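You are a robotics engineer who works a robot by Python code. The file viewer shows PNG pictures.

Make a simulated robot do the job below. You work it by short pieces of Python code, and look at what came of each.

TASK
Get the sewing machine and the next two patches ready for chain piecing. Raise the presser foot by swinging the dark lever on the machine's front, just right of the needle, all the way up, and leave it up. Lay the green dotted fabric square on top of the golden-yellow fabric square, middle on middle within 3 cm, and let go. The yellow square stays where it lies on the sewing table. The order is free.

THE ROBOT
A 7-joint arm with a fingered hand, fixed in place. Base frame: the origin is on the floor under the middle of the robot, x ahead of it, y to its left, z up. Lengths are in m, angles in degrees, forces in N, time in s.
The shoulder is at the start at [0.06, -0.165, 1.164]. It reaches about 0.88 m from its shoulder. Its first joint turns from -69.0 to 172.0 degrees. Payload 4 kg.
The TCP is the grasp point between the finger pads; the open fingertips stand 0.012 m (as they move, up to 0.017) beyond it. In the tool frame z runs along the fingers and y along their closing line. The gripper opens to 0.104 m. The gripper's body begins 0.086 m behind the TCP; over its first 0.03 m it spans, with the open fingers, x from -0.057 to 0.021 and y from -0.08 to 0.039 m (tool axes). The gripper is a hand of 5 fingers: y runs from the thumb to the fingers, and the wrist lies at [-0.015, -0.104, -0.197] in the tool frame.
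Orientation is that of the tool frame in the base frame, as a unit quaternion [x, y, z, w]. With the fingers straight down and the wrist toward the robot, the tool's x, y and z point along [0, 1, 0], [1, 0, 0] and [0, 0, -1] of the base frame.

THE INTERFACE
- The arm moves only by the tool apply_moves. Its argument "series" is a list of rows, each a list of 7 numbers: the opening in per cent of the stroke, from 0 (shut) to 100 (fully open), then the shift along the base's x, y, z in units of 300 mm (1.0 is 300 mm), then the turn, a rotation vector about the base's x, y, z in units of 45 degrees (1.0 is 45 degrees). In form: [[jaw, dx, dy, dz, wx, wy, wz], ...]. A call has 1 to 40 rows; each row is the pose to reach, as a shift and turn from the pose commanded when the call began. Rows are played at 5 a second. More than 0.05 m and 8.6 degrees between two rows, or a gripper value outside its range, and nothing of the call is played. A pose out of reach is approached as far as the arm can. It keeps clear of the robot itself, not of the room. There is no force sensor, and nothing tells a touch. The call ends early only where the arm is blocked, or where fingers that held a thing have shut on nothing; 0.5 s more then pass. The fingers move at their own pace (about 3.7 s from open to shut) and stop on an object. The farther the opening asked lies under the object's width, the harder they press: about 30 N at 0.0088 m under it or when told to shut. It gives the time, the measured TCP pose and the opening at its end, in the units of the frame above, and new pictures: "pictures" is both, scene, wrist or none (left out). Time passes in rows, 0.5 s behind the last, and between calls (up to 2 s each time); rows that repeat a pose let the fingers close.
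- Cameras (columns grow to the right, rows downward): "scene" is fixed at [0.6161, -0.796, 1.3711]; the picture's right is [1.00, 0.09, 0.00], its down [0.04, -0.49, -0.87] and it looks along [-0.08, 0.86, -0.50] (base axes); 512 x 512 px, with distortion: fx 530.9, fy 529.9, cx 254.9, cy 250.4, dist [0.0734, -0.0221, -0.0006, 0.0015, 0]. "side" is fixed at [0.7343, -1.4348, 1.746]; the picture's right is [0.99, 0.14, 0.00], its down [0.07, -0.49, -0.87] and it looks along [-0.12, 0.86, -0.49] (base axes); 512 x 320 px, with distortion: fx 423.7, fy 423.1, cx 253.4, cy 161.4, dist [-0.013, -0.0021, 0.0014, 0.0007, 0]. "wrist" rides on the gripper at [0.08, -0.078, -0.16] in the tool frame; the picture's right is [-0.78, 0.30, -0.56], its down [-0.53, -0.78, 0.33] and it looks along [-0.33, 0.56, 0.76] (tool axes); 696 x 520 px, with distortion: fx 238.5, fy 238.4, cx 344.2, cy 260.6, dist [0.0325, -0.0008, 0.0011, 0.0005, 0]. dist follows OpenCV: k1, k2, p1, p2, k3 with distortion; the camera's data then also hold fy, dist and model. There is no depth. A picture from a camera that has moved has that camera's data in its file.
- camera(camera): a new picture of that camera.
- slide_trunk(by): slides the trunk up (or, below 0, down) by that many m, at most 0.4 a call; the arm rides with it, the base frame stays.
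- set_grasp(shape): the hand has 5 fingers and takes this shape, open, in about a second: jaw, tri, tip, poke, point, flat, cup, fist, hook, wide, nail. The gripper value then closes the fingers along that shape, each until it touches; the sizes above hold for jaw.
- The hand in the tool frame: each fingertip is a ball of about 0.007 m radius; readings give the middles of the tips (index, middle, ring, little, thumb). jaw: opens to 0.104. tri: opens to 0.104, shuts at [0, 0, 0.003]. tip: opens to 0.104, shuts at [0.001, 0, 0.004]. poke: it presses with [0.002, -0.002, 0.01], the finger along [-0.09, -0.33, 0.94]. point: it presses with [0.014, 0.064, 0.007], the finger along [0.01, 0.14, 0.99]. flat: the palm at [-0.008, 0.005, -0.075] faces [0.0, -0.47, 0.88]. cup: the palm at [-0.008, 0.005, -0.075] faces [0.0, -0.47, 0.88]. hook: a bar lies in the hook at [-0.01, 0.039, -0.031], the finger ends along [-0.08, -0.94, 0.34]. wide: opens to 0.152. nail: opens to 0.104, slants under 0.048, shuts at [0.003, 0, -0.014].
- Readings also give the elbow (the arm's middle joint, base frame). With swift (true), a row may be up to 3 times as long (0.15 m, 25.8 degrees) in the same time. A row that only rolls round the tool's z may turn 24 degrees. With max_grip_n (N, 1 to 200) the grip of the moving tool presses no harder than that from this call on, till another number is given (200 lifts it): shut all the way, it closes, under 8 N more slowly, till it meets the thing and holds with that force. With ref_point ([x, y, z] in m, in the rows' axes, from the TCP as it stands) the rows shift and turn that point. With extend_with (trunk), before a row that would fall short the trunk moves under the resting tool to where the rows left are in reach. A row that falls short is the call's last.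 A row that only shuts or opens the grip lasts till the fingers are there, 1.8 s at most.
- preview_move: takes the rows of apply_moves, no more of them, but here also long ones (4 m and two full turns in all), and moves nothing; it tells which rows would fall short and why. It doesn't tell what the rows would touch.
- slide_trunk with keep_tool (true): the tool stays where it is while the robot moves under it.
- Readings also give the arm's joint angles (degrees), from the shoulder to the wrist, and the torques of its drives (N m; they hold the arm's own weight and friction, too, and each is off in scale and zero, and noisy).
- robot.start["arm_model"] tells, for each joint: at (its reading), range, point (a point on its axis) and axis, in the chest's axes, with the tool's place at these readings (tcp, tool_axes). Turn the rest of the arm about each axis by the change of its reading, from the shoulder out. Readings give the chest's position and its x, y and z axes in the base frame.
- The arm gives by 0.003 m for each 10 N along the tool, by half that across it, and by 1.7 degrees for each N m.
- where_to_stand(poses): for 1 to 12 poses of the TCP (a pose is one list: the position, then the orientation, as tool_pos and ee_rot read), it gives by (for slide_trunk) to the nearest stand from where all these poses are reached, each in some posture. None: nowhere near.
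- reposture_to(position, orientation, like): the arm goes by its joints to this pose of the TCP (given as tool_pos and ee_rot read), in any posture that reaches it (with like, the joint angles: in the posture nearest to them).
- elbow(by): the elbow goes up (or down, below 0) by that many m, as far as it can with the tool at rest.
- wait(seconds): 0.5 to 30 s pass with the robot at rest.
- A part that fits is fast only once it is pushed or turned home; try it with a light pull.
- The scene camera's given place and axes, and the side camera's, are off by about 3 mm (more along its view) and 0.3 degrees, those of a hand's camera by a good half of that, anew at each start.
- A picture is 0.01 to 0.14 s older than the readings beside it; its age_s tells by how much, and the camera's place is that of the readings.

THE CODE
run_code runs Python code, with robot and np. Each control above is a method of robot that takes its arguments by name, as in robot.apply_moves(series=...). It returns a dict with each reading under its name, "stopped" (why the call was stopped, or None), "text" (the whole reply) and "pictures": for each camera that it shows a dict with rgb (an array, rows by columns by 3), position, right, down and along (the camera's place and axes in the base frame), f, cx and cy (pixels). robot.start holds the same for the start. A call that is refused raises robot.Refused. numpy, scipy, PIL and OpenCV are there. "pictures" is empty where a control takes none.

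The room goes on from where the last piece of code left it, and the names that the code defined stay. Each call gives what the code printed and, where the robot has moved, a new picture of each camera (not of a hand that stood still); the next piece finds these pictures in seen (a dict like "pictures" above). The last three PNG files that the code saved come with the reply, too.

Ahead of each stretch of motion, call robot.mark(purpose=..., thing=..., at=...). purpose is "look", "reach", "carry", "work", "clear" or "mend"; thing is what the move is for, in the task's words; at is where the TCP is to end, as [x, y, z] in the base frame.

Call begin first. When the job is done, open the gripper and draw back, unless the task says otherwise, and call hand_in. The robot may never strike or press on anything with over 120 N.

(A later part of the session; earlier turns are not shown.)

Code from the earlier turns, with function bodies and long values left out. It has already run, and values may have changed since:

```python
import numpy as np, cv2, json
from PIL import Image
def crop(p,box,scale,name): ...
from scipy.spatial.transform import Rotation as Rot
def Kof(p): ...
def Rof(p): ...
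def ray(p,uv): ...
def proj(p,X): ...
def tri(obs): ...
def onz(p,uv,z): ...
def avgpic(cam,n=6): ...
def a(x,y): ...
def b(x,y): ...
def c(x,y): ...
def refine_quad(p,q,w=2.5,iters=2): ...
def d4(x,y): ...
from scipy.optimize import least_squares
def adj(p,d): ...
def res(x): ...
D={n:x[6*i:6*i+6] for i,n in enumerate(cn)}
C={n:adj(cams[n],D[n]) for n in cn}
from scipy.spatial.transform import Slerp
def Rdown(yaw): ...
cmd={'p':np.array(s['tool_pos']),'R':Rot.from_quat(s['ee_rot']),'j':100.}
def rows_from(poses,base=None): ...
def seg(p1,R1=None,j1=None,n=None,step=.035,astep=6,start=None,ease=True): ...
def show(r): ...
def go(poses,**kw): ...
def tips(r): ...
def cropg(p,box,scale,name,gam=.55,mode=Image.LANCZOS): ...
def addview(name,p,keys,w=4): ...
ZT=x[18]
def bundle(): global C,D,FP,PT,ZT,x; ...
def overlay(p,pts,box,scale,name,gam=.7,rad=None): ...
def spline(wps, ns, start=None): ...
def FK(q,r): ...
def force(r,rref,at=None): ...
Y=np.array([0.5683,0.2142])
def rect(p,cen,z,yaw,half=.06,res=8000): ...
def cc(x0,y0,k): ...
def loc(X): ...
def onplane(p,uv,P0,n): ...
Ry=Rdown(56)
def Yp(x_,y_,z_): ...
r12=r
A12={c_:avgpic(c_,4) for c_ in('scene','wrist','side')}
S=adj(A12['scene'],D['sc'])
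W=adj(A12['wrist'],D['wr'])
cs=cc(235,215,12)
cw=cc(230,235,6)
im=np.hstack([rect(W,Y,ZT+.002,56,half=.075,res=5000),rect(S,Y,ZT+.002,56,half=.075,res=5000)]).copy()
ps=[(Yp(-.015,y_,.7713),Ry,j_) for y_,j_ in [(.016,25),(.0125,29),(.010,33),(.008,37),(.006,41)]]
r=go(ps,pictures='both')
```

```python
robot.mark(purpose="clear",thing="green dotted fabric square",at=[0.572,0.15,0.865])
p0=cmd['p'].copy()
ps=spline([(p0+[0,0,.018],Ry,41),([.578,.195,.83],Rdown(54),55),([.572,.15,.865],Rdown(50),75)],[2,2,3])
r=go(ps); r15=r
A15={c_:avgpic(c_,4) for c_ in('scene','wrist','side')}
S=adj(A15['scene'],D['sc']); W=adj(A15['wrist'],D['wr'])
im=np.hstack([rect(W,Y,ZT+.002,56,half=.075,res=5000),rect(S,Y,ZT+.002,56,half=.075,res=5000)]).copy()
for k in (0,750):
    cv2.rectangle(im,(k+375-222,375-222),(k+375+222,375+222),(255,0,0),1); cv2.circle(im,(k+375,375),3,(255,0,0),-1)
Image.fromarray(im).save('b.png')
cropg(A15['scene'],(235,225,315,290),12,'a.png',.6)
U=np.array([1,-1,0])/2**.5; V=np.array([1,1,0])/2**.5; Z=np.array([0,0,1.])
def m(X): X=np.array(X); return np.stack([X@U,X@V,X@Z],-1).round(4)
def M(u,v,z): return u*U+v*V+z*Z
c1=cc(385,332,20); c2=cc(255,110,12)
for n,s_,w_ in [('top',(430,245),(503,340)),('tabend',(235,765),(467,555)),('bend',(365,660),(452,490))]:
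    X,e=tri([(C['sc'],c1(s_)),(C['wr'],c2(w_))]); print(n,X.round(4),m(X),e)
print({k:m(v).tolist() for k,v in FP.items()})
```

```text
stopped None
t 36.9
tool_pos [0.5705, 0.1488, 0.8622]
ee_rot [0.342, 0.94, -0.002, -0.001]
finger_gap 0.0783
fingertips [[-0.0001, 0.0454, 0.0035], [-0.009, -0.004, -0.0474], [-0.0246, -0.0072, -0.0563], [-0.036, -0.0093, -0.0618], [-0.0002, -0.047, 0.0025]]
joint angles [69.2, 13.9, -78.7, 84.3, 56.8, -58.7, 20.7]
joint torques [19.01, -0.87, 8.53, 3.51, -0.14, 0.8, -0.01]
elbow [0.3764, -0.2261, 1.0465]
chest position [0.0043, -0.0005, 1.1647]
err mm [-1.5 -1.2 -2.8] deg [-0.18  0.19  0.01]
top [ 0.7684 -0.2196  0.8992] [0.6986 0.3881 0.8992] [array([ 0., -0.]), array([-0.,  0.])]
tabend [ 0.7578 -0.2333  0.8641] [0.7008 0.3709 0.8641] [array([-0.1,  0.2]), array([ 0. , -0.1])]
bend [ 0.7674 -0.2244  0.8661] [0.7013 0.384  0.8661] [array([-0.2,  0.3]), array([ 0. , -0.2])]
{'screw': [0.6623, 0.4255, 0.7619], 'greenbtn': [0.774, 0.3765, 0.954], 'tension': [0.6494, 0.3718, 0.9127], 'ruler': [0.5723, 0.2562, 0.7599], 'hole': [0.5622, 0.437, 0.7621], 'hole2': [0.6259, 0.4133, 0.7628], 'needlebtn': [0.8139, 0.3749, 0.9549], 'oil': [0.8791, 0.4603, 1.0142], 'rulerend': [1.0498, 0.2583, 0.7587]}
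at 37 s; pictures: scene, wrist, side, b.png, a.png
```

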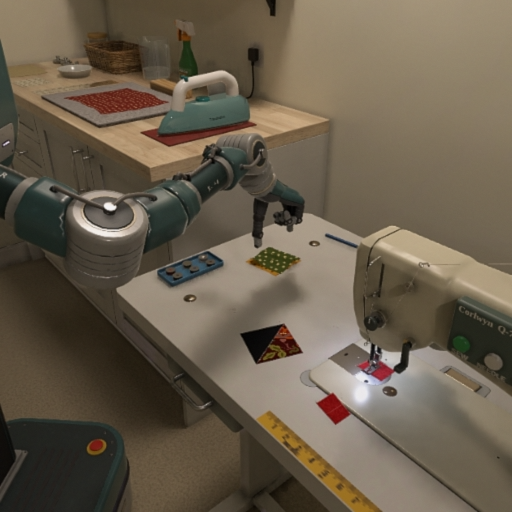

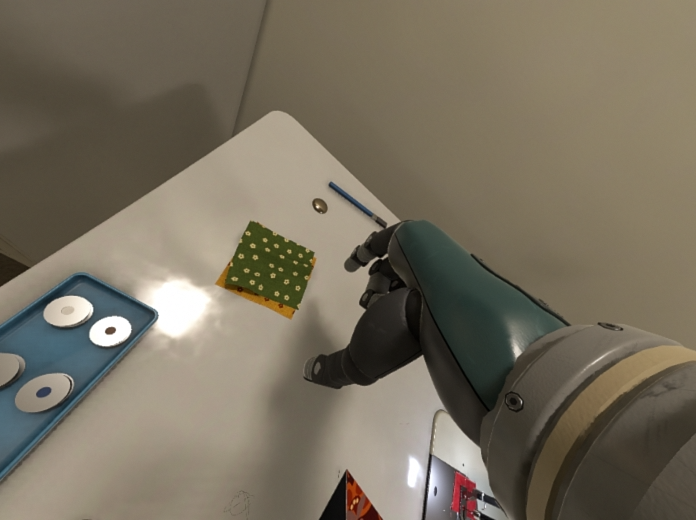

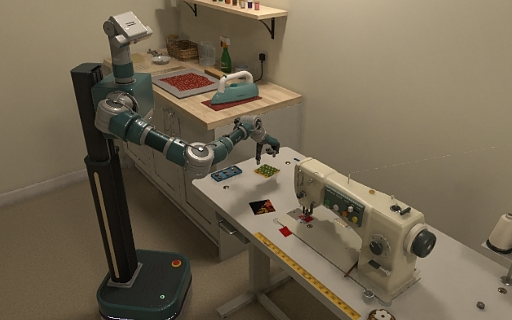

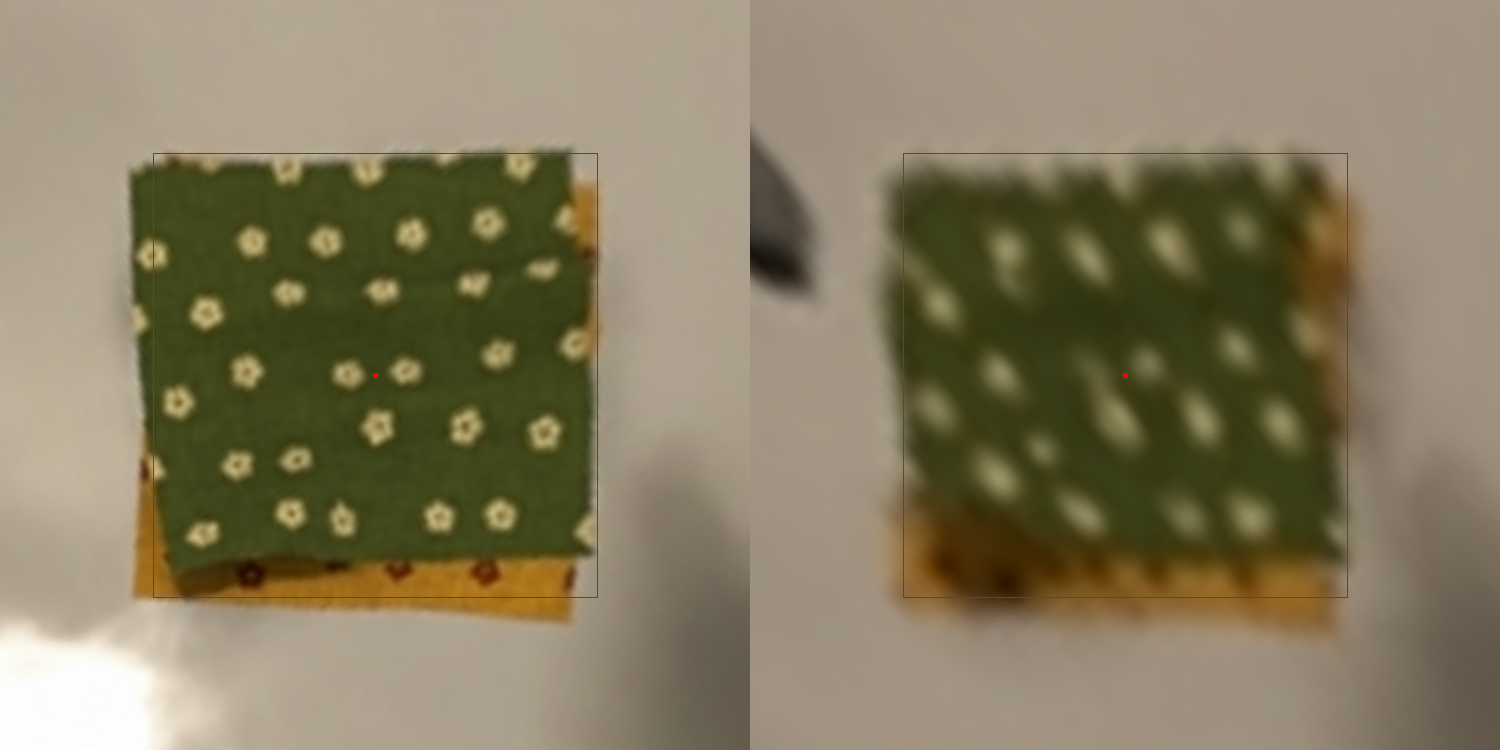

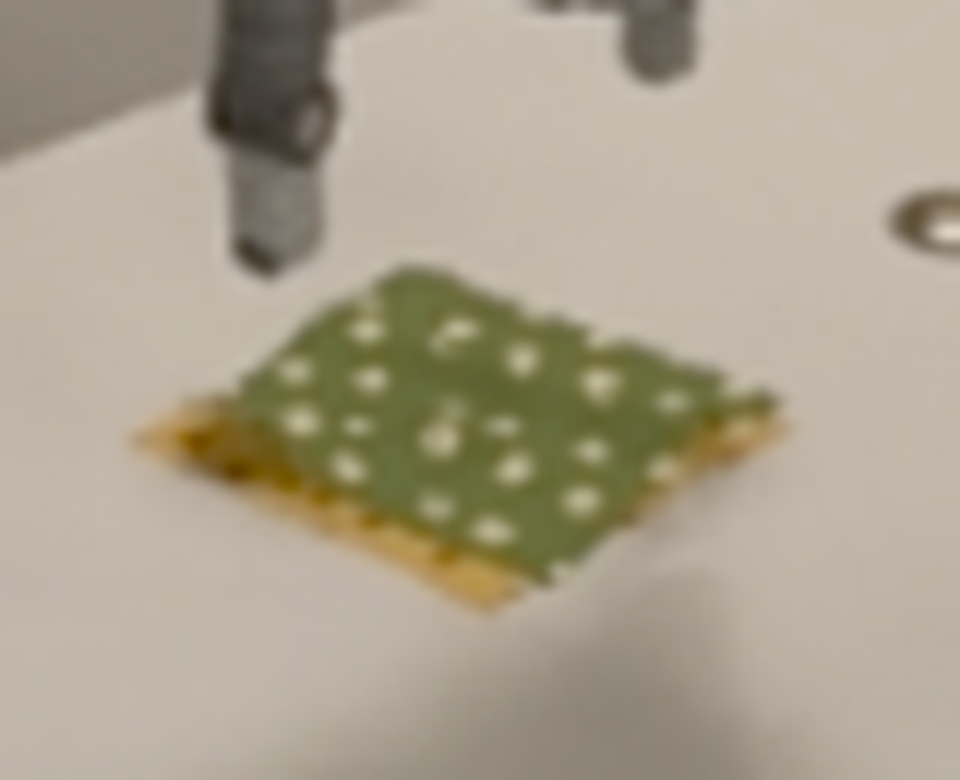

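```python
robot.mark(purpose="reach",thing="dark presser-foot lever",at=[0.70,-0.19,0.83])
r=robot.set_grasp(shape='point'); show(r); r16=r; cmd['j']=100.
A16={c_:avgpic(c_,3) for c_ in('scene','wrist')}
overlay(adj(A16['scene'],D['sc']),tips(r),(230,160,330,260),9,'a.png',rad=.007)
overlay(adj(A16['wrist'],D['wr']),tips(r),(290,190,470,390),5,'b.png',rad=.007)
```

```text
stopped None
t 38.5
tool_pos [0.5724, 0.1489, 0.8637]
ee_rot [0.342, 0.94, -0.002, -0.001]
finger_gap 0.0002
fingertips [[0.0142, 0.0684, -0.003], [-0.0101, -0.007, -0.0521], [-0.0246, -0.01, -0.0585], [-0.0377, -0.0111, -0.0598], [0.0161, 0.0402, -0.0236]]
joint angles [69.2, 13.9, -78.7, 84.3, 56.8, -58.8, 20.8]
joint torques [18.86, -1.16, 8.63, 3.22, -0.26, 0.76, -0.07]
elbow [0.3764, -0.2261, 1.0465]
chest position [0.0037, -0.0019, 1.164]
at 38 s; pictures: scene, wrist, side, a.png, b.png
```

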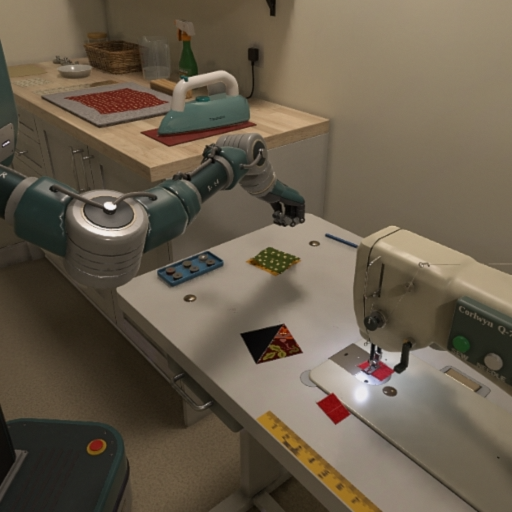

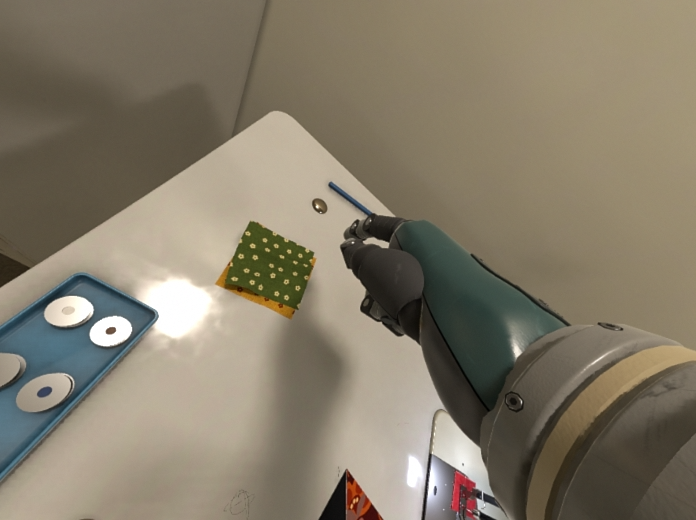

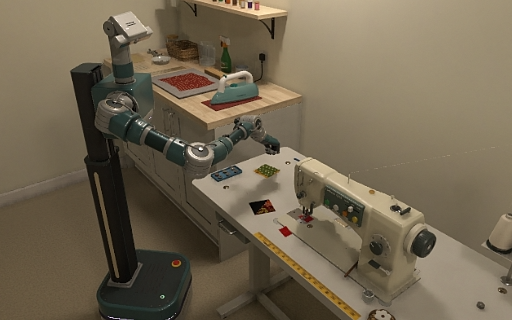

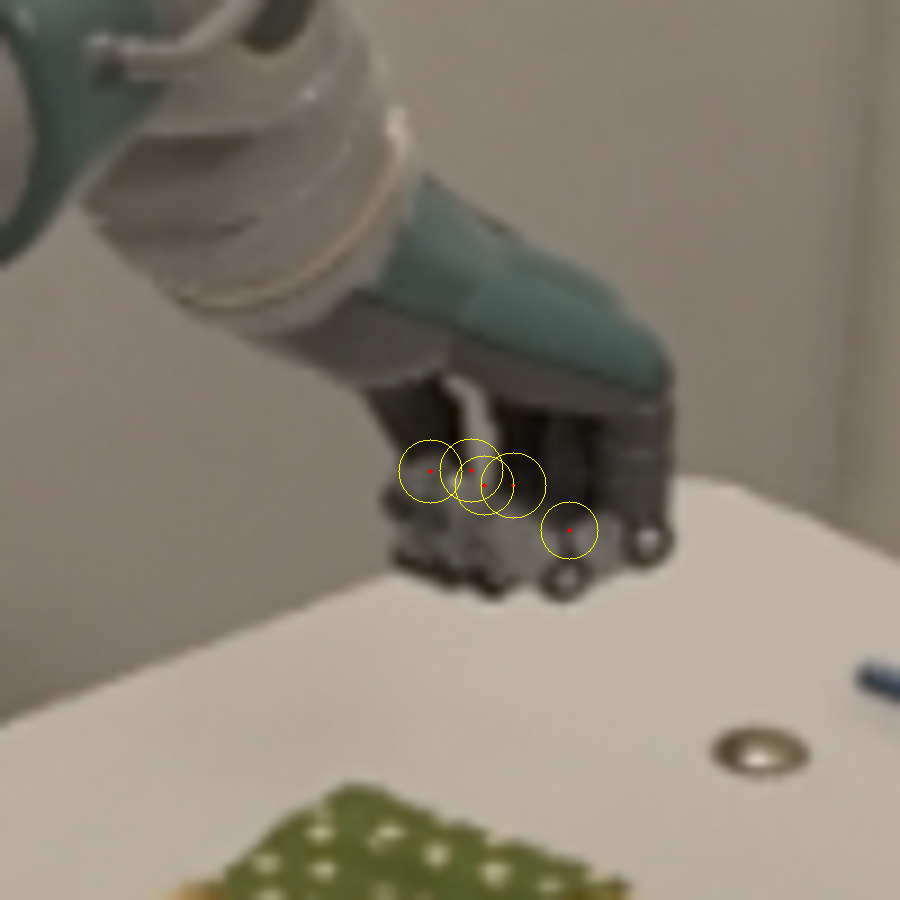

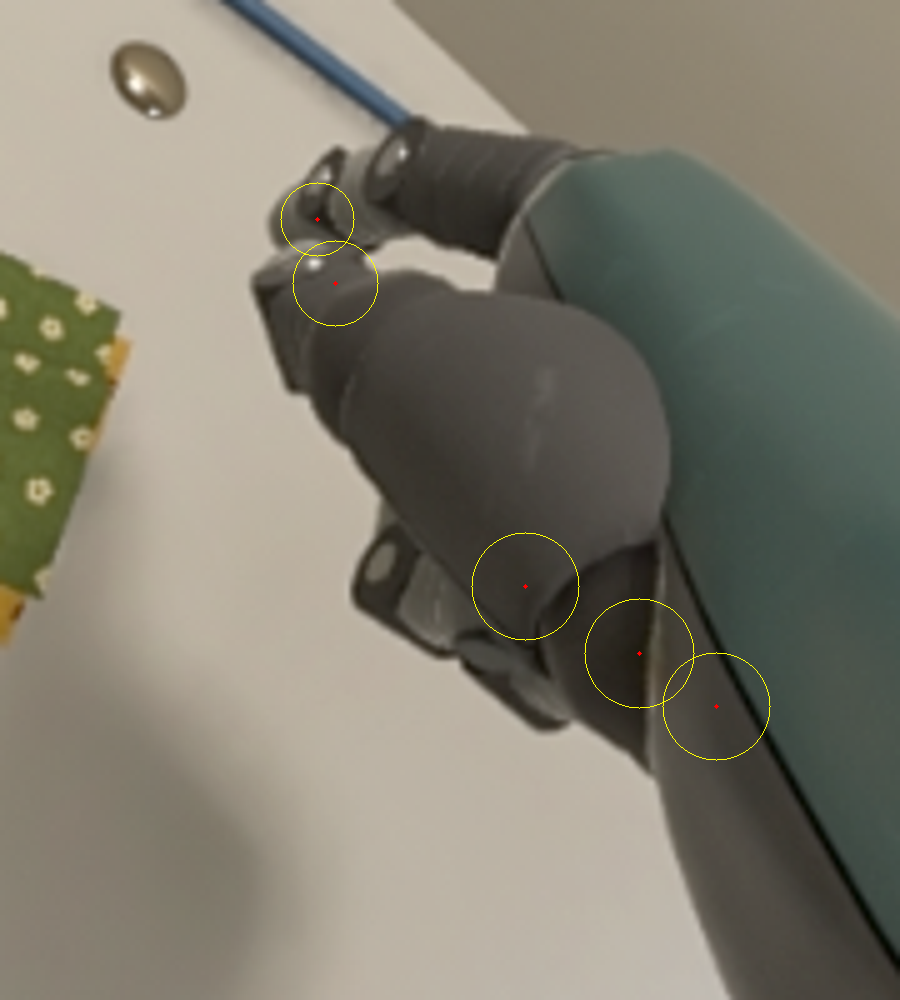

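```python
TIP=np.array([0.0142,0.067,-0.002])
def Rlev(psi,th,rho):
    psi,th,rho=np.radians([psi,th,rho])
    f=np.cos(psi)*V-np.sin(psi)*U; rt=np.cross(f,Z); z=np.cos(th)*f-np.sin(th)*Z; up=np.sin(th)*f+np.cos(th)*Z
    y=np.cos(rho)*up+np.sin(rho)*rt; return Rot.from_matrix(np.array([np.cross(y,z),y,z]).T)
def TP(u,v,z,R): return (M(u,v,z)-R.apply(TIP),R,100.)
def ikpath(ps,r):
    q=np.array(r['joint angles'],float); out=[]
    for p,R,j in ps:
        for it in range(30):
            pts,axs,tcp,Rm=FK(q,r); e=np.r_[p-tcp,.2*(R*Rot.from_matrix(Rm).inv()).as_rotvec()]
            J=np.vstack([np.cross(axs,tcp-pts).T,.2*axs.T]); q+=np.degrees(J.T@np.linalg.solve(J@J.T+1e-4*np.eye(6),e))*.7
        out.append((q.round(0).copy(),m(pts[3]).round(3),m(pts[5]).round(3)))
    return out
for o in [(0,25,70),(0,30,60),(-10,30,60),(-15,30,50),(0,35,45)]:
    R=Rlev(*o); end=TP(.675,.345,.862,R)
    Rm=Slerp([0,1],Rot.concatenate([cmd['R'],R]))
    ps=spline([([.565,-.03,.90],Rm(.4),100),(TP(.62,.30,.885,Rm(.88))),end],[6,7,4])
    ik=ikpath(ps,r16); print(o,np.degrees((R*cmd['R'].inv()).magnitude()).round(),end[0].round(3)); 
    for k in ik[4::4]: print('   ',k)
    try: print(robot.preview_move(series=rows_from(ps))['text'])
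    except Exception as e: print(e)
```

```text
(0, 25, 70) 96.0 [ 0.671 -0.202  0.828]
    (array([ 54.,  45., -65., 110.,  46., -43.,  44.]), array([ 0.469, -0.084,  1.023]), array([0.415, 0.231, 1.047]))
    (array([ 28.,  59., -46., 111.,  28., -21.,  70.]), array([ 0.43 , -0.203,  1.006]), array([0.471, 0.114, 0.98 ]))
    (array([  5.,  47., -20., 101.,  17., -10.,  82.]), array([ 0.36 , -0.219,  0.932]), array([0.499, 0.069, 0.903]))
    (array([ 14.,  32., -19.,  85.,  13.,  -9.,  81.]), array([ 0.346, -0.134,  0.886]), array([0.524, 0.132, 0.866]))
every row is in reach
fingertips at the last pose, as now bent (base frame): [[0.722, -0.235, 0.863], [0.63, -0.236, 0.839], [0.624, -0.247, 0.829], [0.622, -0.254, 0.818], [0.686, -0.231, 0.864]]
(0, 30, 60) 86.0 [ 0.67  -0.212  0.821]
    (array([ 56.,  45., -67., 110.,  46., -44.,  41.]), array([ 0.471, -0.08 ,  1.028]), array([0.413, 0.234, 1.051]))
    (array([ 31.,  61., -50., 111.,  31., -20.,  62.]), array([ 0.438, -0.203,  1.02 ]), array([0.477, 0.113, 0.985]))
    (array([  7.,  52., -25.,  99.,  20.,  -6.,  73.]), array([ 0.377, -0.224,  0.952]), array([0.514, 0.062, 0.904]))
    (array([ 16.,  38., -25.,  83.,  18.,  -3.,  72.]), array([ 0.369, -0.147,  0.906]), array([0.541, 0.12 , 0.863]))
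every row is in reach
fingertips at the last pose, as now bent (base frame): [[0.722, -0.235, 0.863], [0.632, -0.247, 0.836], [0.627, -0.261, 0.828], [0.626, -0.269, 0.818], [0.686, -0.234, 0.863]]
(-10, 30, 60) 93.0 [ 0.675 -0.204  0.821]
    (array([ 54.,  45., -66., 112.,  39., -46.,  47.]), array([ 0.469, -0.08 ,  1.022]), array([0.401, 0.232, 1.049]))
    (array([ 26.,  58., -45., 114.,  14., -27.,  76.]), array([ 0.427, -0.2  ,  0.998]), array([0.451, 0.119, 0.982]))
    (array([  3.,  44., -19., 104.,  -6., -17.,  91.]), array([ 0.346, -0.211,  0.916]), array([0.478, 0.081, 0.902]))
    (array([ 12.,  27., -15.,  87., -13., -13.,  91.]), array([ 0.323, -0.117,  0.869]), array([0.504, 0.147, 0.863]))
every row is in reach
fingertips at the last pose, as now bent (base frame): [[0.722, -0.235, 0.863], [0.631, -0.232, 0.836], [0.624, -0.244, 0.828], [0.621, -0.252, 0.818], [0.687, -0.228, 0.863]]
(-15, 30, 50) 90.0 [ 0.678 -0.209  0.814]
    (array([ 54.,  45., -67., 112.,  36., -46.,  47.]), array([ 0.469, -0.081,  1.022]), array([0.396, 0.231, 1.047]))
    (array([ 25.,  57., -45., 114.,   8., -27.,  76.]), array([ 0.423, -0.202,  0.994]), array([0.447, 0.117, 0.975]))
    (array([  2.,  40., -16., 102., -14., -13.,  88.]), array([ 0.33 , -0.204,  0.902]), array([0.478, 0.08 , 0.887]))
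    (array([ 11.,  22., -10.,  84., -22.,  -7.,  87.]), array([ 0.303, -0.102,  0.857]), array([0.505, 0.147, 0.845]))
every row is in reach
fingertips at the last pose, as now bent (base frame): [[0.722, -0.235, 0.863], [0.634, -0.235, 0.829], [0.627, -0.249, 0.822], [0.625, -0.258, 0.813], [0.687, -0.228, 0.859]]
(0, 35, 45) 73.0 [ 0.673 -0.229  0.814]
    (array([ 57.,  45., -68., 109.,  48., -44.,  36.]), array([ 0.474, -0.076,  1.034]), array([0.413, 0.238, 1.054]))
    (array([ 38.,  64., -57., 109.,  40., -16.,  48.]), array([ 0.448, -0.202,  1.04 ]), array([0.49 , 0.111, 0.988]))
    (array([ 17.,  60., -38.,  94.,  36.,   4.,  53.]), array([ 0.41 , -0.226,  0.995]), array([0.543, 0.051, 0.903]))
    (array([ 26.,  47., -43.,  76.,  35.,  10.,  55.]), array([ 0.414, -0.156,  0.955]), array([0.574, 0.104, 0.858]))
every row is in reach
fingertips at the last pose, as now bent (base frame): [[0.722, -0.235, 0.864], [0.638, -0.265, 0.833], [0.636, -0.281, 0.827], [0.637, -0.291, 0.82], [0.687, -0.239, 0.86]]
at 38 s; pictures: scene, wrist, side
```

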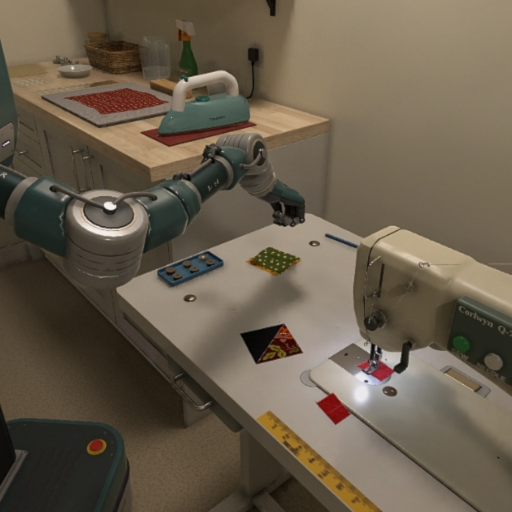

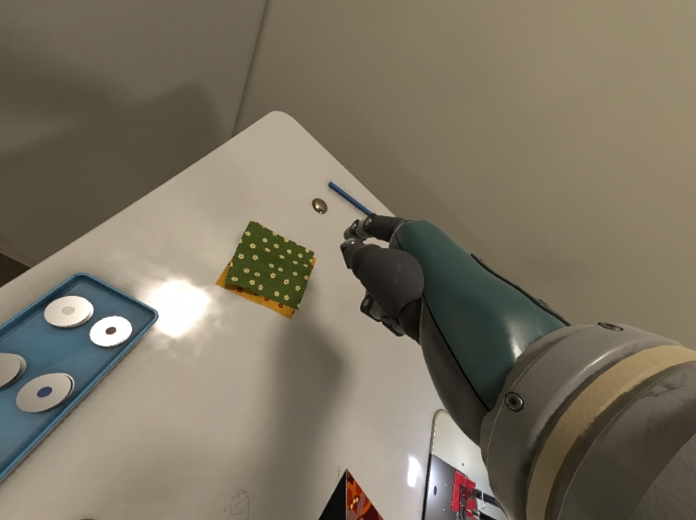

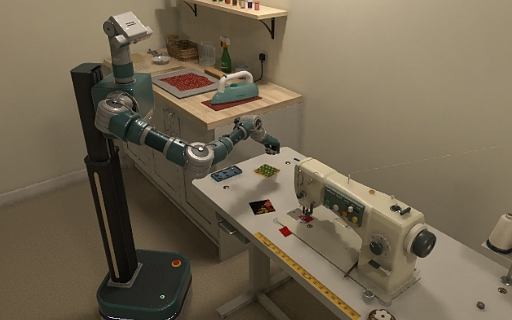

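```python
RL=Rlev(-5,27,80); end=TP(.688,.342,.857,RL)
Rm=Slerp([0,1],Rot.concatenate([cmd['R'],RL]))
ps=spline([([.568,.11,.878],Rm(.06),100),([.565,-.03,.895],Rm(.42),100),TP(.63,.312,.882,Rm(.9)),end],[2,5,7,4])
HP=np.array([[.014,.068,.007],[-.058,.04,-.015],[-.058,-.01,-.015],[0,-.01,-.012],[-.058,.04,-.08],[.01,.07,-.06],[-.058,-.05,-.129],[.1,-.078,-.16],[-.065,-.104,-.197]])
ik=ikpath(ps,r16)
for (p,R,j),k in zip(ps,ik):
    H=m(p+R.apply(HP)); dd=np.hypot(np.maximum(.575-H[:,0],0),np.maximum(.37-H[:,1],0))
    print(m(p+R.apply(TIP)).round(3),'zmin',H[:,2].min().round(3),'head',dd.min().round(3),k[0])
rw=np.array(rows_from(ps)); print(np.linalg.norm(np.diff(rw[:,1:4],axis=0),axis=1).max()*.3,np.linalg.norm(np.diff(rw[:,4:],axis=0),axis=1).max()*45)
print(robot.preview_move(series=rows_from(ps))['text'])
```

```text
[0.292 0.562 0.876] zmin 0.867 head 0.191 [ 69.  18. -77.  89.  56. -58.  23.]
[0.31  0.546 0.884] zmin 0.876 head 0.177 [ 67.  23. -76.  93.  55. -57.  26.]
[0.332 0.528 0.893] zmin 0.884 head 0.166 [ 65.  28. -74.  98.  53. -56.  31.]
[0.358 0.507 0.902] zmin 0.892 head 0.141 [ 62.  33. -72. 103.  49. -53.  37.]
[0.388 0.484 0.911] zmin 0.89 head 0.115 [ 58.  39. -68. 107.  45. -50.  44.]
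[0.417 0.46  0.918] zmin 0.888 head 0.091 [ 52.  44. -64. 111.  40. -46.  52.]
[0.444 0.437 0.922] zmin 0.883 head 0.073 [ 47.  49. -60. 113.  35. -43.  60.]
[0.472 0.414 0.923] zmin 0.876 head 0.064 [ 41.  52. -56. 115.  30. -39.  68.]
[0.503 0.39  0.92 ] zmin 0.867 head 0.057 [ 33.  54. -50. 115.  23. -36.  76.]
[0.535 0.366 0.914] zmin 0.855 head 0.041 [ 26.  55. -43. 114.  17. -33.  85.]
[0.565 0.345 0.907] zmin 0.843 head 0.021 [ 18.  54. -36. 112.  11. -30.  92.]
[0.592 0.328 0.898] zmin 0.832 head 0.035 [ 13.  51. -30. 110.   7. -29.  98.]
[0.615 0.316 0.89 ] zmin 0.821 head 0.046 [ 10.  47. -26. 107.   4. -28. 101.]
[0.63  0.312 0.882] zmin 0.813 head 0.05 [  9.  44. -23. 105.   1. -27. 103.]
[0.643 0.314 0.875] zmin 0.806 head 0.048 [  9.  40. -22. 102.  -0. -27. 104.]
[0.657 0.32  0.869] zmin 0.799 head 0.042 [ 11.  37. -21.  99.  -2. -27. 105.]
[0.673 0.33  0.863] zmin 0.793 head 0.032 [ 13.  34. -21.  95.  -3. -26. 105.]
[0.688 0.342 0.857] zmin 0.788 head 0.02 [ 16.  32. -21.  90.  -3. -25. 105.]
0.030661519620780446 8.690477654233636
every row is in reach
fingertips at the last pose, as now bent (base frame): [[0.729, -0.247, 0.858], [0.636, -0.231, 0.847], [0.627, -0.24, 0.837], [0.622, -0.245, 0.826], [0.695, -0.238, 0.864]]
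at 38 s; pictures: scene, wrist, side
```

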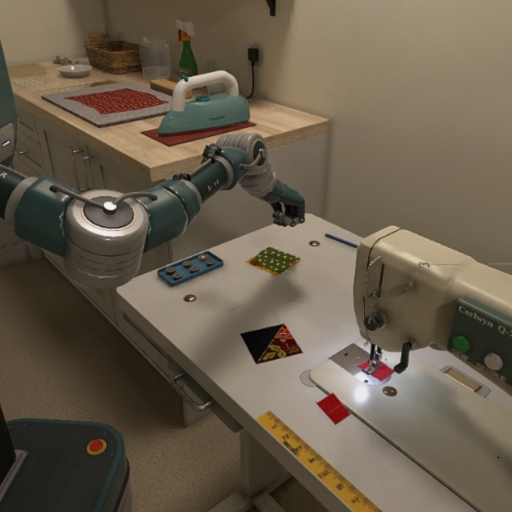

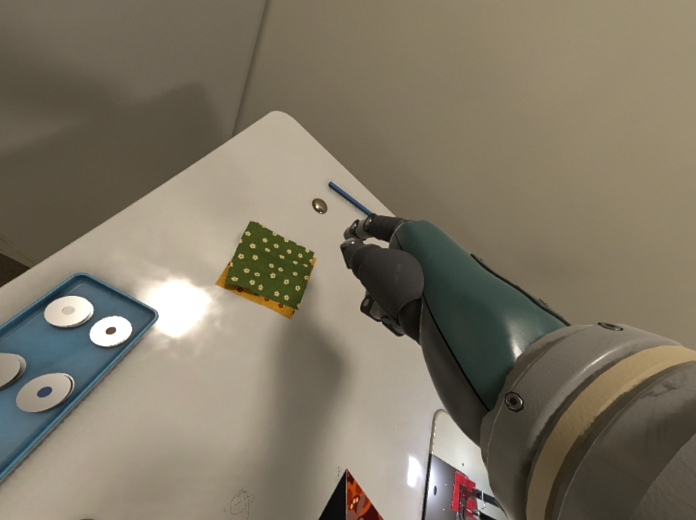

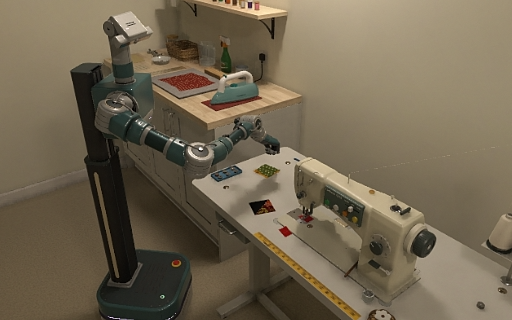

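```python
end=TP(.684,.342,.858,RL)
ps=spline([([.562,.11,.878],Rm(.06),100),([.548,-.035,.895],Rm(.42),100),TP(.63,.305,.882,Rm(.9)),end],[2,6,8,5])
print(np.array([m(p+R.apply(TIP)) for p,R,j in ps]).round(3)[8:])
robot.mark(purpose="reach",thing="dark presser-foot lever",at=list(end[0]))
r=go(ps); r17=r; print(m(tips(r)))
A17={c_:avgpic(c_,12) for c_ in('scene','wrist')}
S=adj(A17['scene'],D['sc']); W=adj(A17['wrist'],D['wr'])
uv=proj(W,M(.70,.385,.88))[0].astype(int); print(uv)
cropg(W,(uv[0]-35,uv[1]-35,uv[0]+35,uv[1]+35),14,'a.png',.6)
overlay(S,tips(r),(300,300,440,440),7,'b.png',rad=.007)
```

```text
[[0.46  0.402 0.923]
 [0.488 0.381 0.921]
 [0.518 0.36  0.917]
 [0.547 0.341 0.911]
 [0.575 0.325 0.903]
 [0.599 0.312 0.896]
 [0.618 0.305 0.888]
 [0.63  0.305 0.882]
 [0.639 0.309 0.877]
 [0.65  0.315 0.872]
 [0.661 0.323 0.867]
 [0.672 0.332 0.862]
 [0.684 0.342 0.858]]
stopped None
t 43.2
tool_pos [0.6762, -0.2001, 0.8334]
ee_rot [0.772, 0.361, 0.505, -0.136]
finger_gap 0.096
fingertips [[0.0137, 0.0626, -0.0001], [-0.0097, -0.0067, -0.0582], [-0.0248, -0.0105, -0.062], [-0.0374, -0.0103, -0.0663], [0.0177, 0.0313, -0.0272]]
joint angles [15.5, 31.5, -21.5, 90.9, -4.6, -25.8, 106.6]
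joint torques [11.61, 6.03, 6.0, 7.04, -0.47, 0.82, -0.11]
elbow [0.1574, -0.3378, 0.8878]
chest position [0.0027, -0.0041, 1.1639]
err mm [-0.9 -0.6 -0.9] deg [ 0.05 -0.05  0.13]
[[0.6796 0.3425 0.8552]
 [0.6099 0.2805 0.8502]
 [0.6079 0.2702 0.8381]
 [0.6095 0.2606 0.829 ]
 [0.6461 0.3205 0.8661]]
[309 210]
at 43 s; pictures: scene, wrist, side, a.png, b.png
```

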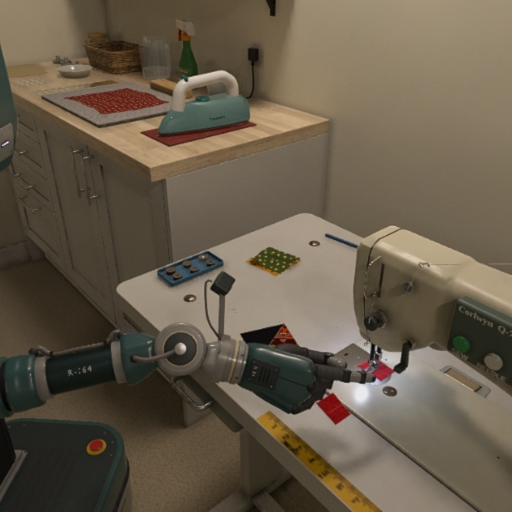

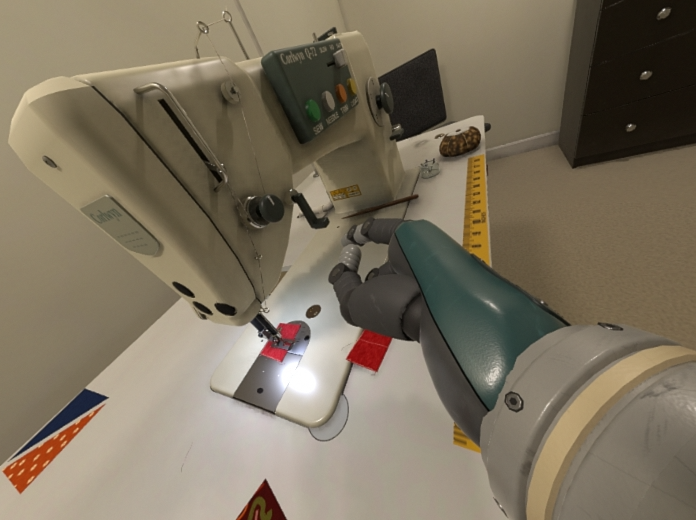

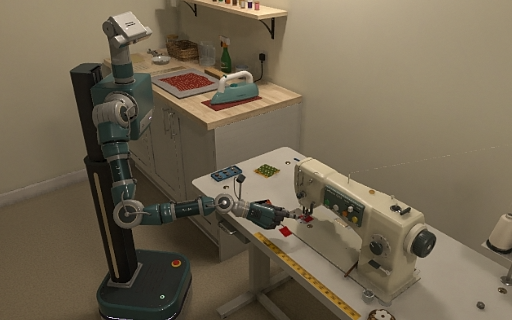

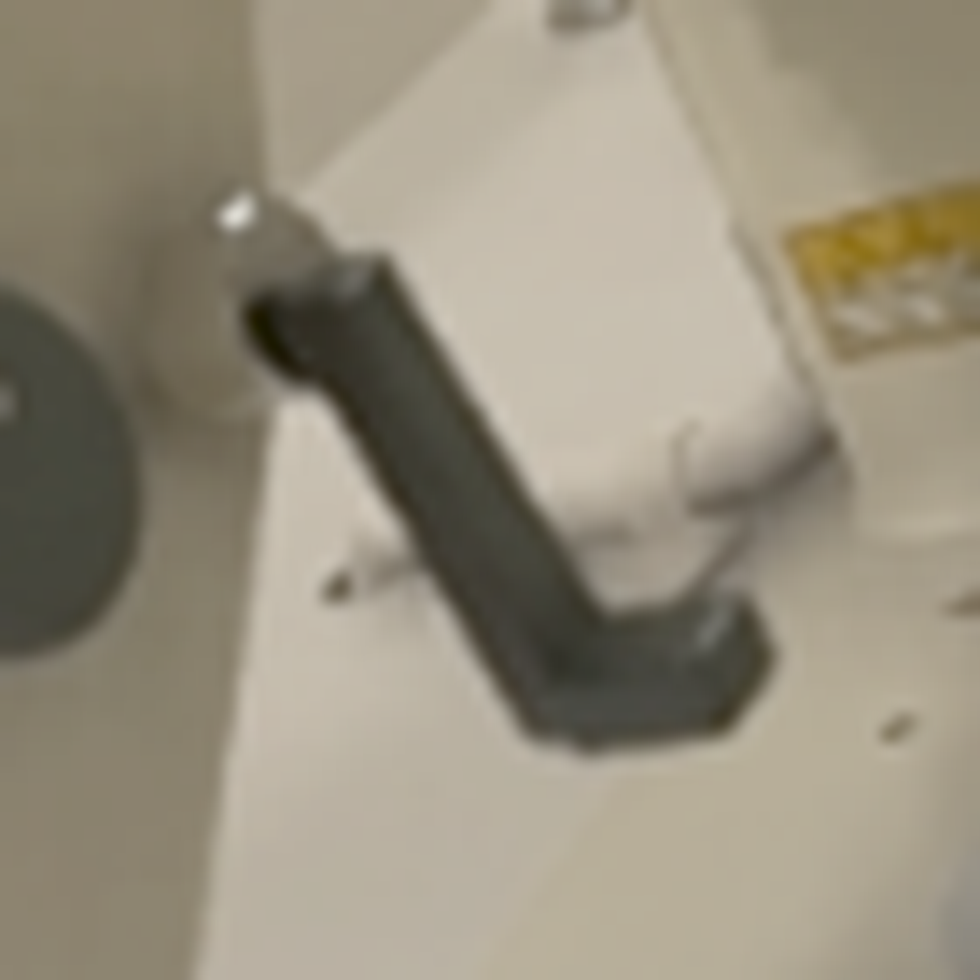

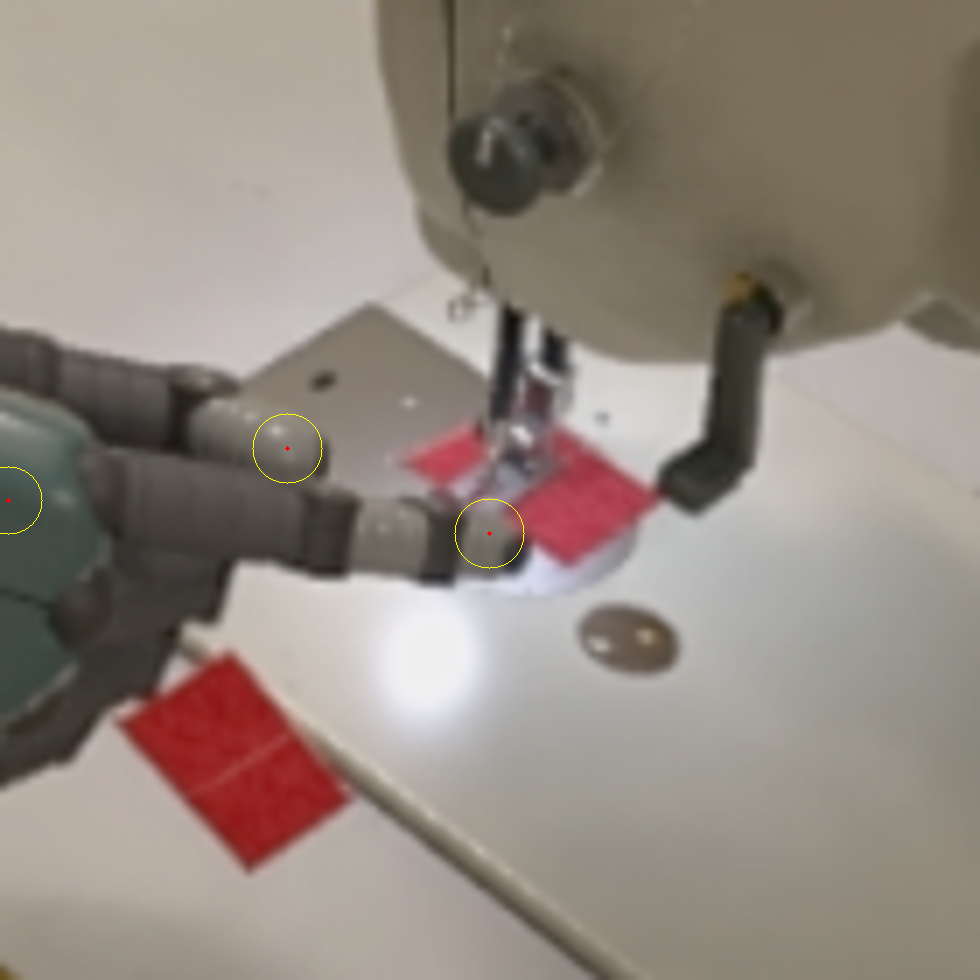

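```python
import itertools
def leverpts(P,ang=0):
    u0,v0,z0,L,w,t,tw,tl,th,a_u,a_v=P[:11]
    arm=np.array(list(itertools.product([-w/2,w/2],[-t/2,t/2],[0,-L])))
    tb=np.array(list(itertools.product([-tw/2,tw/2],[0,-tl],[-L,-L+th])))
    Rr=Rot.from_euler('yx',[-a_v-ang,-a_u])
    f=lambda A:(Rr.apply(A)+[u0,v0,z0])@np.array([U,V,Z])
    return f(arm),f(tb)
from scipy.ndimage import gaussian_filter
def sdf(poly,XY):
    h=cv2.convexHull(poly.astype(np.float32),returnPoints=False)[:,0]; Pp=poly[h]; c_=Pp.mean(0); d=np.full(XY.shape[:2],-1e9)
    for i in range(len(Pp)):
        e=Pp[(i+1)%len(Pp)]-Pp[i]; n=np.array([e[1],-e[0]]); n/=np.linalg.norm(n)+1e-12
        if n@(Pp[i]-c_)<0:n=-n
        d=np.maximum(d,(XY-Pp[i])@n)
    return d
views=[(S,(390,338,418,378)),(W,(288,188,335,234)),(C['wr'],(285,134,304,162))]
def darkmask(p,bx):
    im=p['rgb'][bx[1]:bx[3],bx[0]:bx[2],0].astype(float)
    full=p['rgb'][...,0].astype(np.uint8); bg=cv2.morphologyEx(cv2.medianBlur(full,3),cv2.MORPH_CLOSE,cv2.getStructuringElement(cv2.MORPH_ELLIPSE,(17,17)))[bx[1]:bx[3],bx[0]:bx[2]].astype(float)
    return np.clip((bg*.92-im)/(bg*.92-32),0,1)
masks=[darkmask(*v) for v in views]
def rs(P):
    A_,B_=leverpts(P); out=[]
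    for i,((p,bx),mk) in enumerate(zip(views,masks)):
        XY=np.stack(np.meshgrid(np.arange(bx[0],bx[2]),np.arange(bx[1],bx[3])),-1).astype(float)-P[11+2*i:13+2*i]
        d=np.minimum(sdf(proj(p,A_),XY),sdf(proj(p,B_),XY)); out+=[(1/(1+np.exp(np.clip(d/.35,-30,30)))-mk).ravel()*3]
    return np.r_[np.concatenate(out),P[11:]/.7]
P0_=np.r_[.699,.389,.899,.038,.008,.005,.011,.017,.006,0,0,np.zeros(6)]
so=least_squares(rs,P0_,loss='cauchy',x_scale=np.r_[[.001]*9,.03,.03,[1]*6],diff_step=None); LP=so.x
print(LP[:9].round(4),np.degrees(LP[9:11]).round(1),LP[11:].round(2))
def drawlever(p,bx,k,name,P,ang=0,off=(0,0)):
    cropg(p,bx,k,name,.6); im=cv2.imread(name)
    for A_ in leverpts(P,ang):
        uv=((proj(p,A_)+off-bx[:2]+.5)*k).astype(int)
        for i in range(8):
            for b_ in(1,2,4):
                if not i&b_: cv2.line(im,tuple(map(int,uv[i])),tuple(map(int,uv[i|b_])),(0,255,255),1)
    cv2.imwrite(name,im)
drawlever(S,(385,332,425,382),18,'a.png',LP,off=LP[11:13]); drawlever(W,(280,180,340,240),15,'b.png',LP,off=LP[13:15])
cropg(W,(235,290,325,380),11,'c.png',.7)
```

```text
[0.7086 0.3985 0.8964 0.043  0.0041 0.0109 0.0086 0.0159 0.0072] [2.4 3.5] [-10.2   -4.48   0.05  -0.38  -0.98   1.67]
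at 43 s; pictures: a.png, b.png, c.png
```

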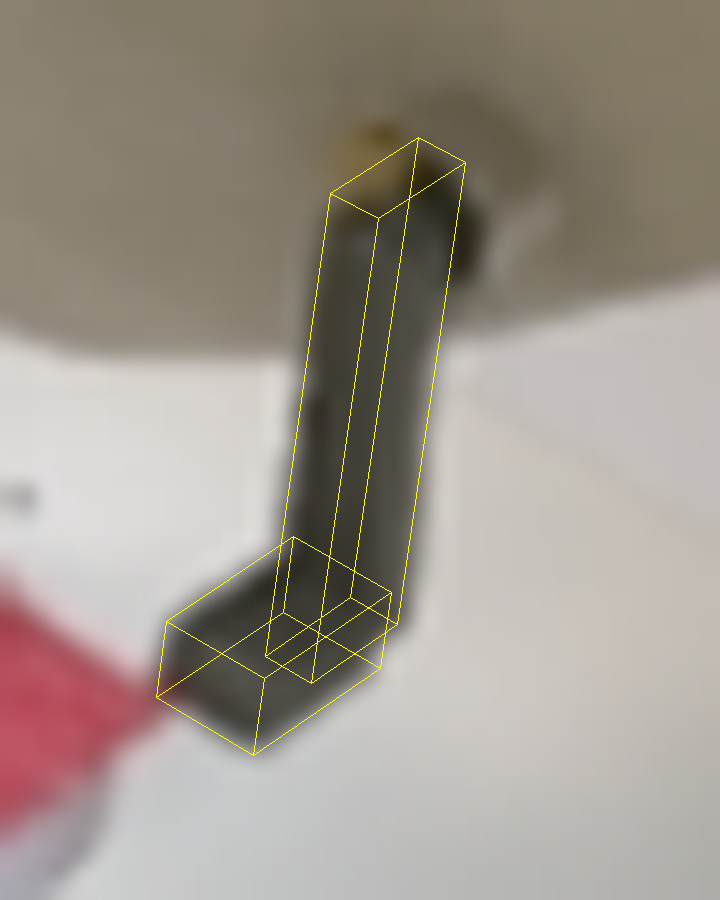

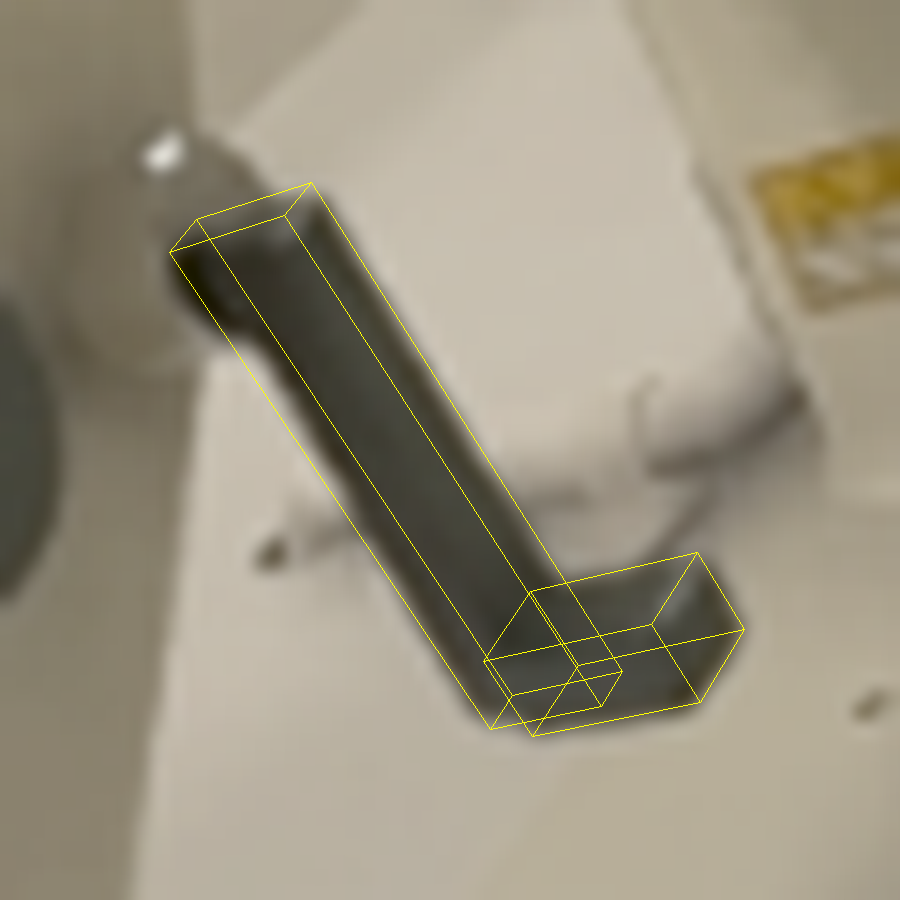

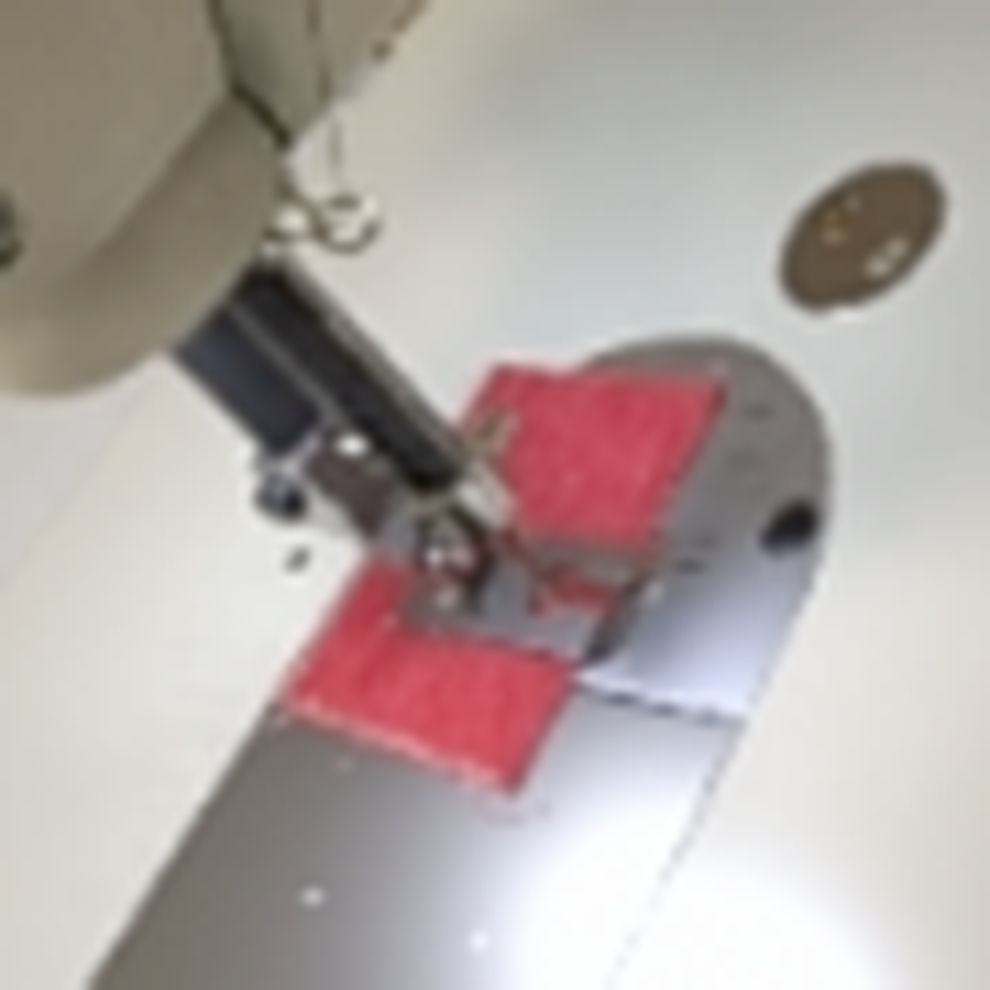

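```python
cs=cc(385,332,18); cw=cc(280,180,15)
for n,s_,w_ in [('tabTL',(167,622),(652,625)),('tabBL',(157,697),(700,702)),('tabBR',(254,754),(744,630)),('tabTR',(264,678),(698,552)),('tabrearBL',(284,612),(533,736)),('armtop',(372,232),(298,215)),('armbotfront',(322,582),(543,622)),('bossface',(425,200),(212,230))]:
    X,e=tri([(S,cs(s_)),(W,cw(w_))]); print(n,m(X),e)
def rs2(P):
    r_=rs(P); n=len(r_)-6
    return np.r_[np.sign(r_[:n])*np.sqrt(np.log1p(r_[:n]**2)),P[11:]/.15,(P[5]-.006)/.0005]
so=least_squares(rs2,P0_,x_scale=np.r_[[.001]*9,.03,.03,[1]*6]); LP=so.x
print(LP[:9].round(4),np.degrees(LP[9:11]).round(1),LP[11:].round(2))
drawlever(S,(385,332,425,382),18,'a.png',LP,off=LP[11:13]); drawlever(W,(280,180,340,240),15,'b.png',LP,off=LP[13:15])
print('check',proj(W,[FP['screw'],FP['hole'],FP['greenbtn']]).round(1))
overlay(W,tips(r17),(280,180,420,320),7,'c.png',rad=.007)
```

```text
tabTL [0.6958 0.372  0.8671] [array([ 0.1, -0.2]), array([0.2, 0.1])]
tabBL [0.6963 0.3717 0.8603] [array([ 0.1, -0.3]), array([0.3, 0.2])]
tabBR [0.7048 0.372  0.8605] [array([ 0.1, -0.3]), array([0.3, 0.2])]
tabTR [0.7044 0.3723 0.8674] [array([ 0.1, -0.2]), array([0.2, 0.1])]
tabrearBL [0.6964 0.3869 0.8598] [array([ 0. , -0.1]), array([0.1, 0. ])]
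armtop [0.699  0.3854 0.8994] [array([-0. ,  0.2]), array([-0.2, -0.1])]
armbotfront [0.7004 0.3846 0.8666] [array([-0. ,  0.1]), array([-0.1, -0.1])]
bossface [0.699  0.3921 0.8996] [array([ 0.1, -0.2]), array([0.3, 0.1])]
[0.6988 0.389  0.9011 0.0412 0.007  0.0071 0.0086 0.0153 0.0068] [3.1 2.6] [-0.12  0.07 -0.23  0.09  0.44  0.14]
check [[314.2 310. ]
 [262.1 388.7]
 [314.3 108.2]]
at 43 s; pictures: a.png, b.png, c.png
```

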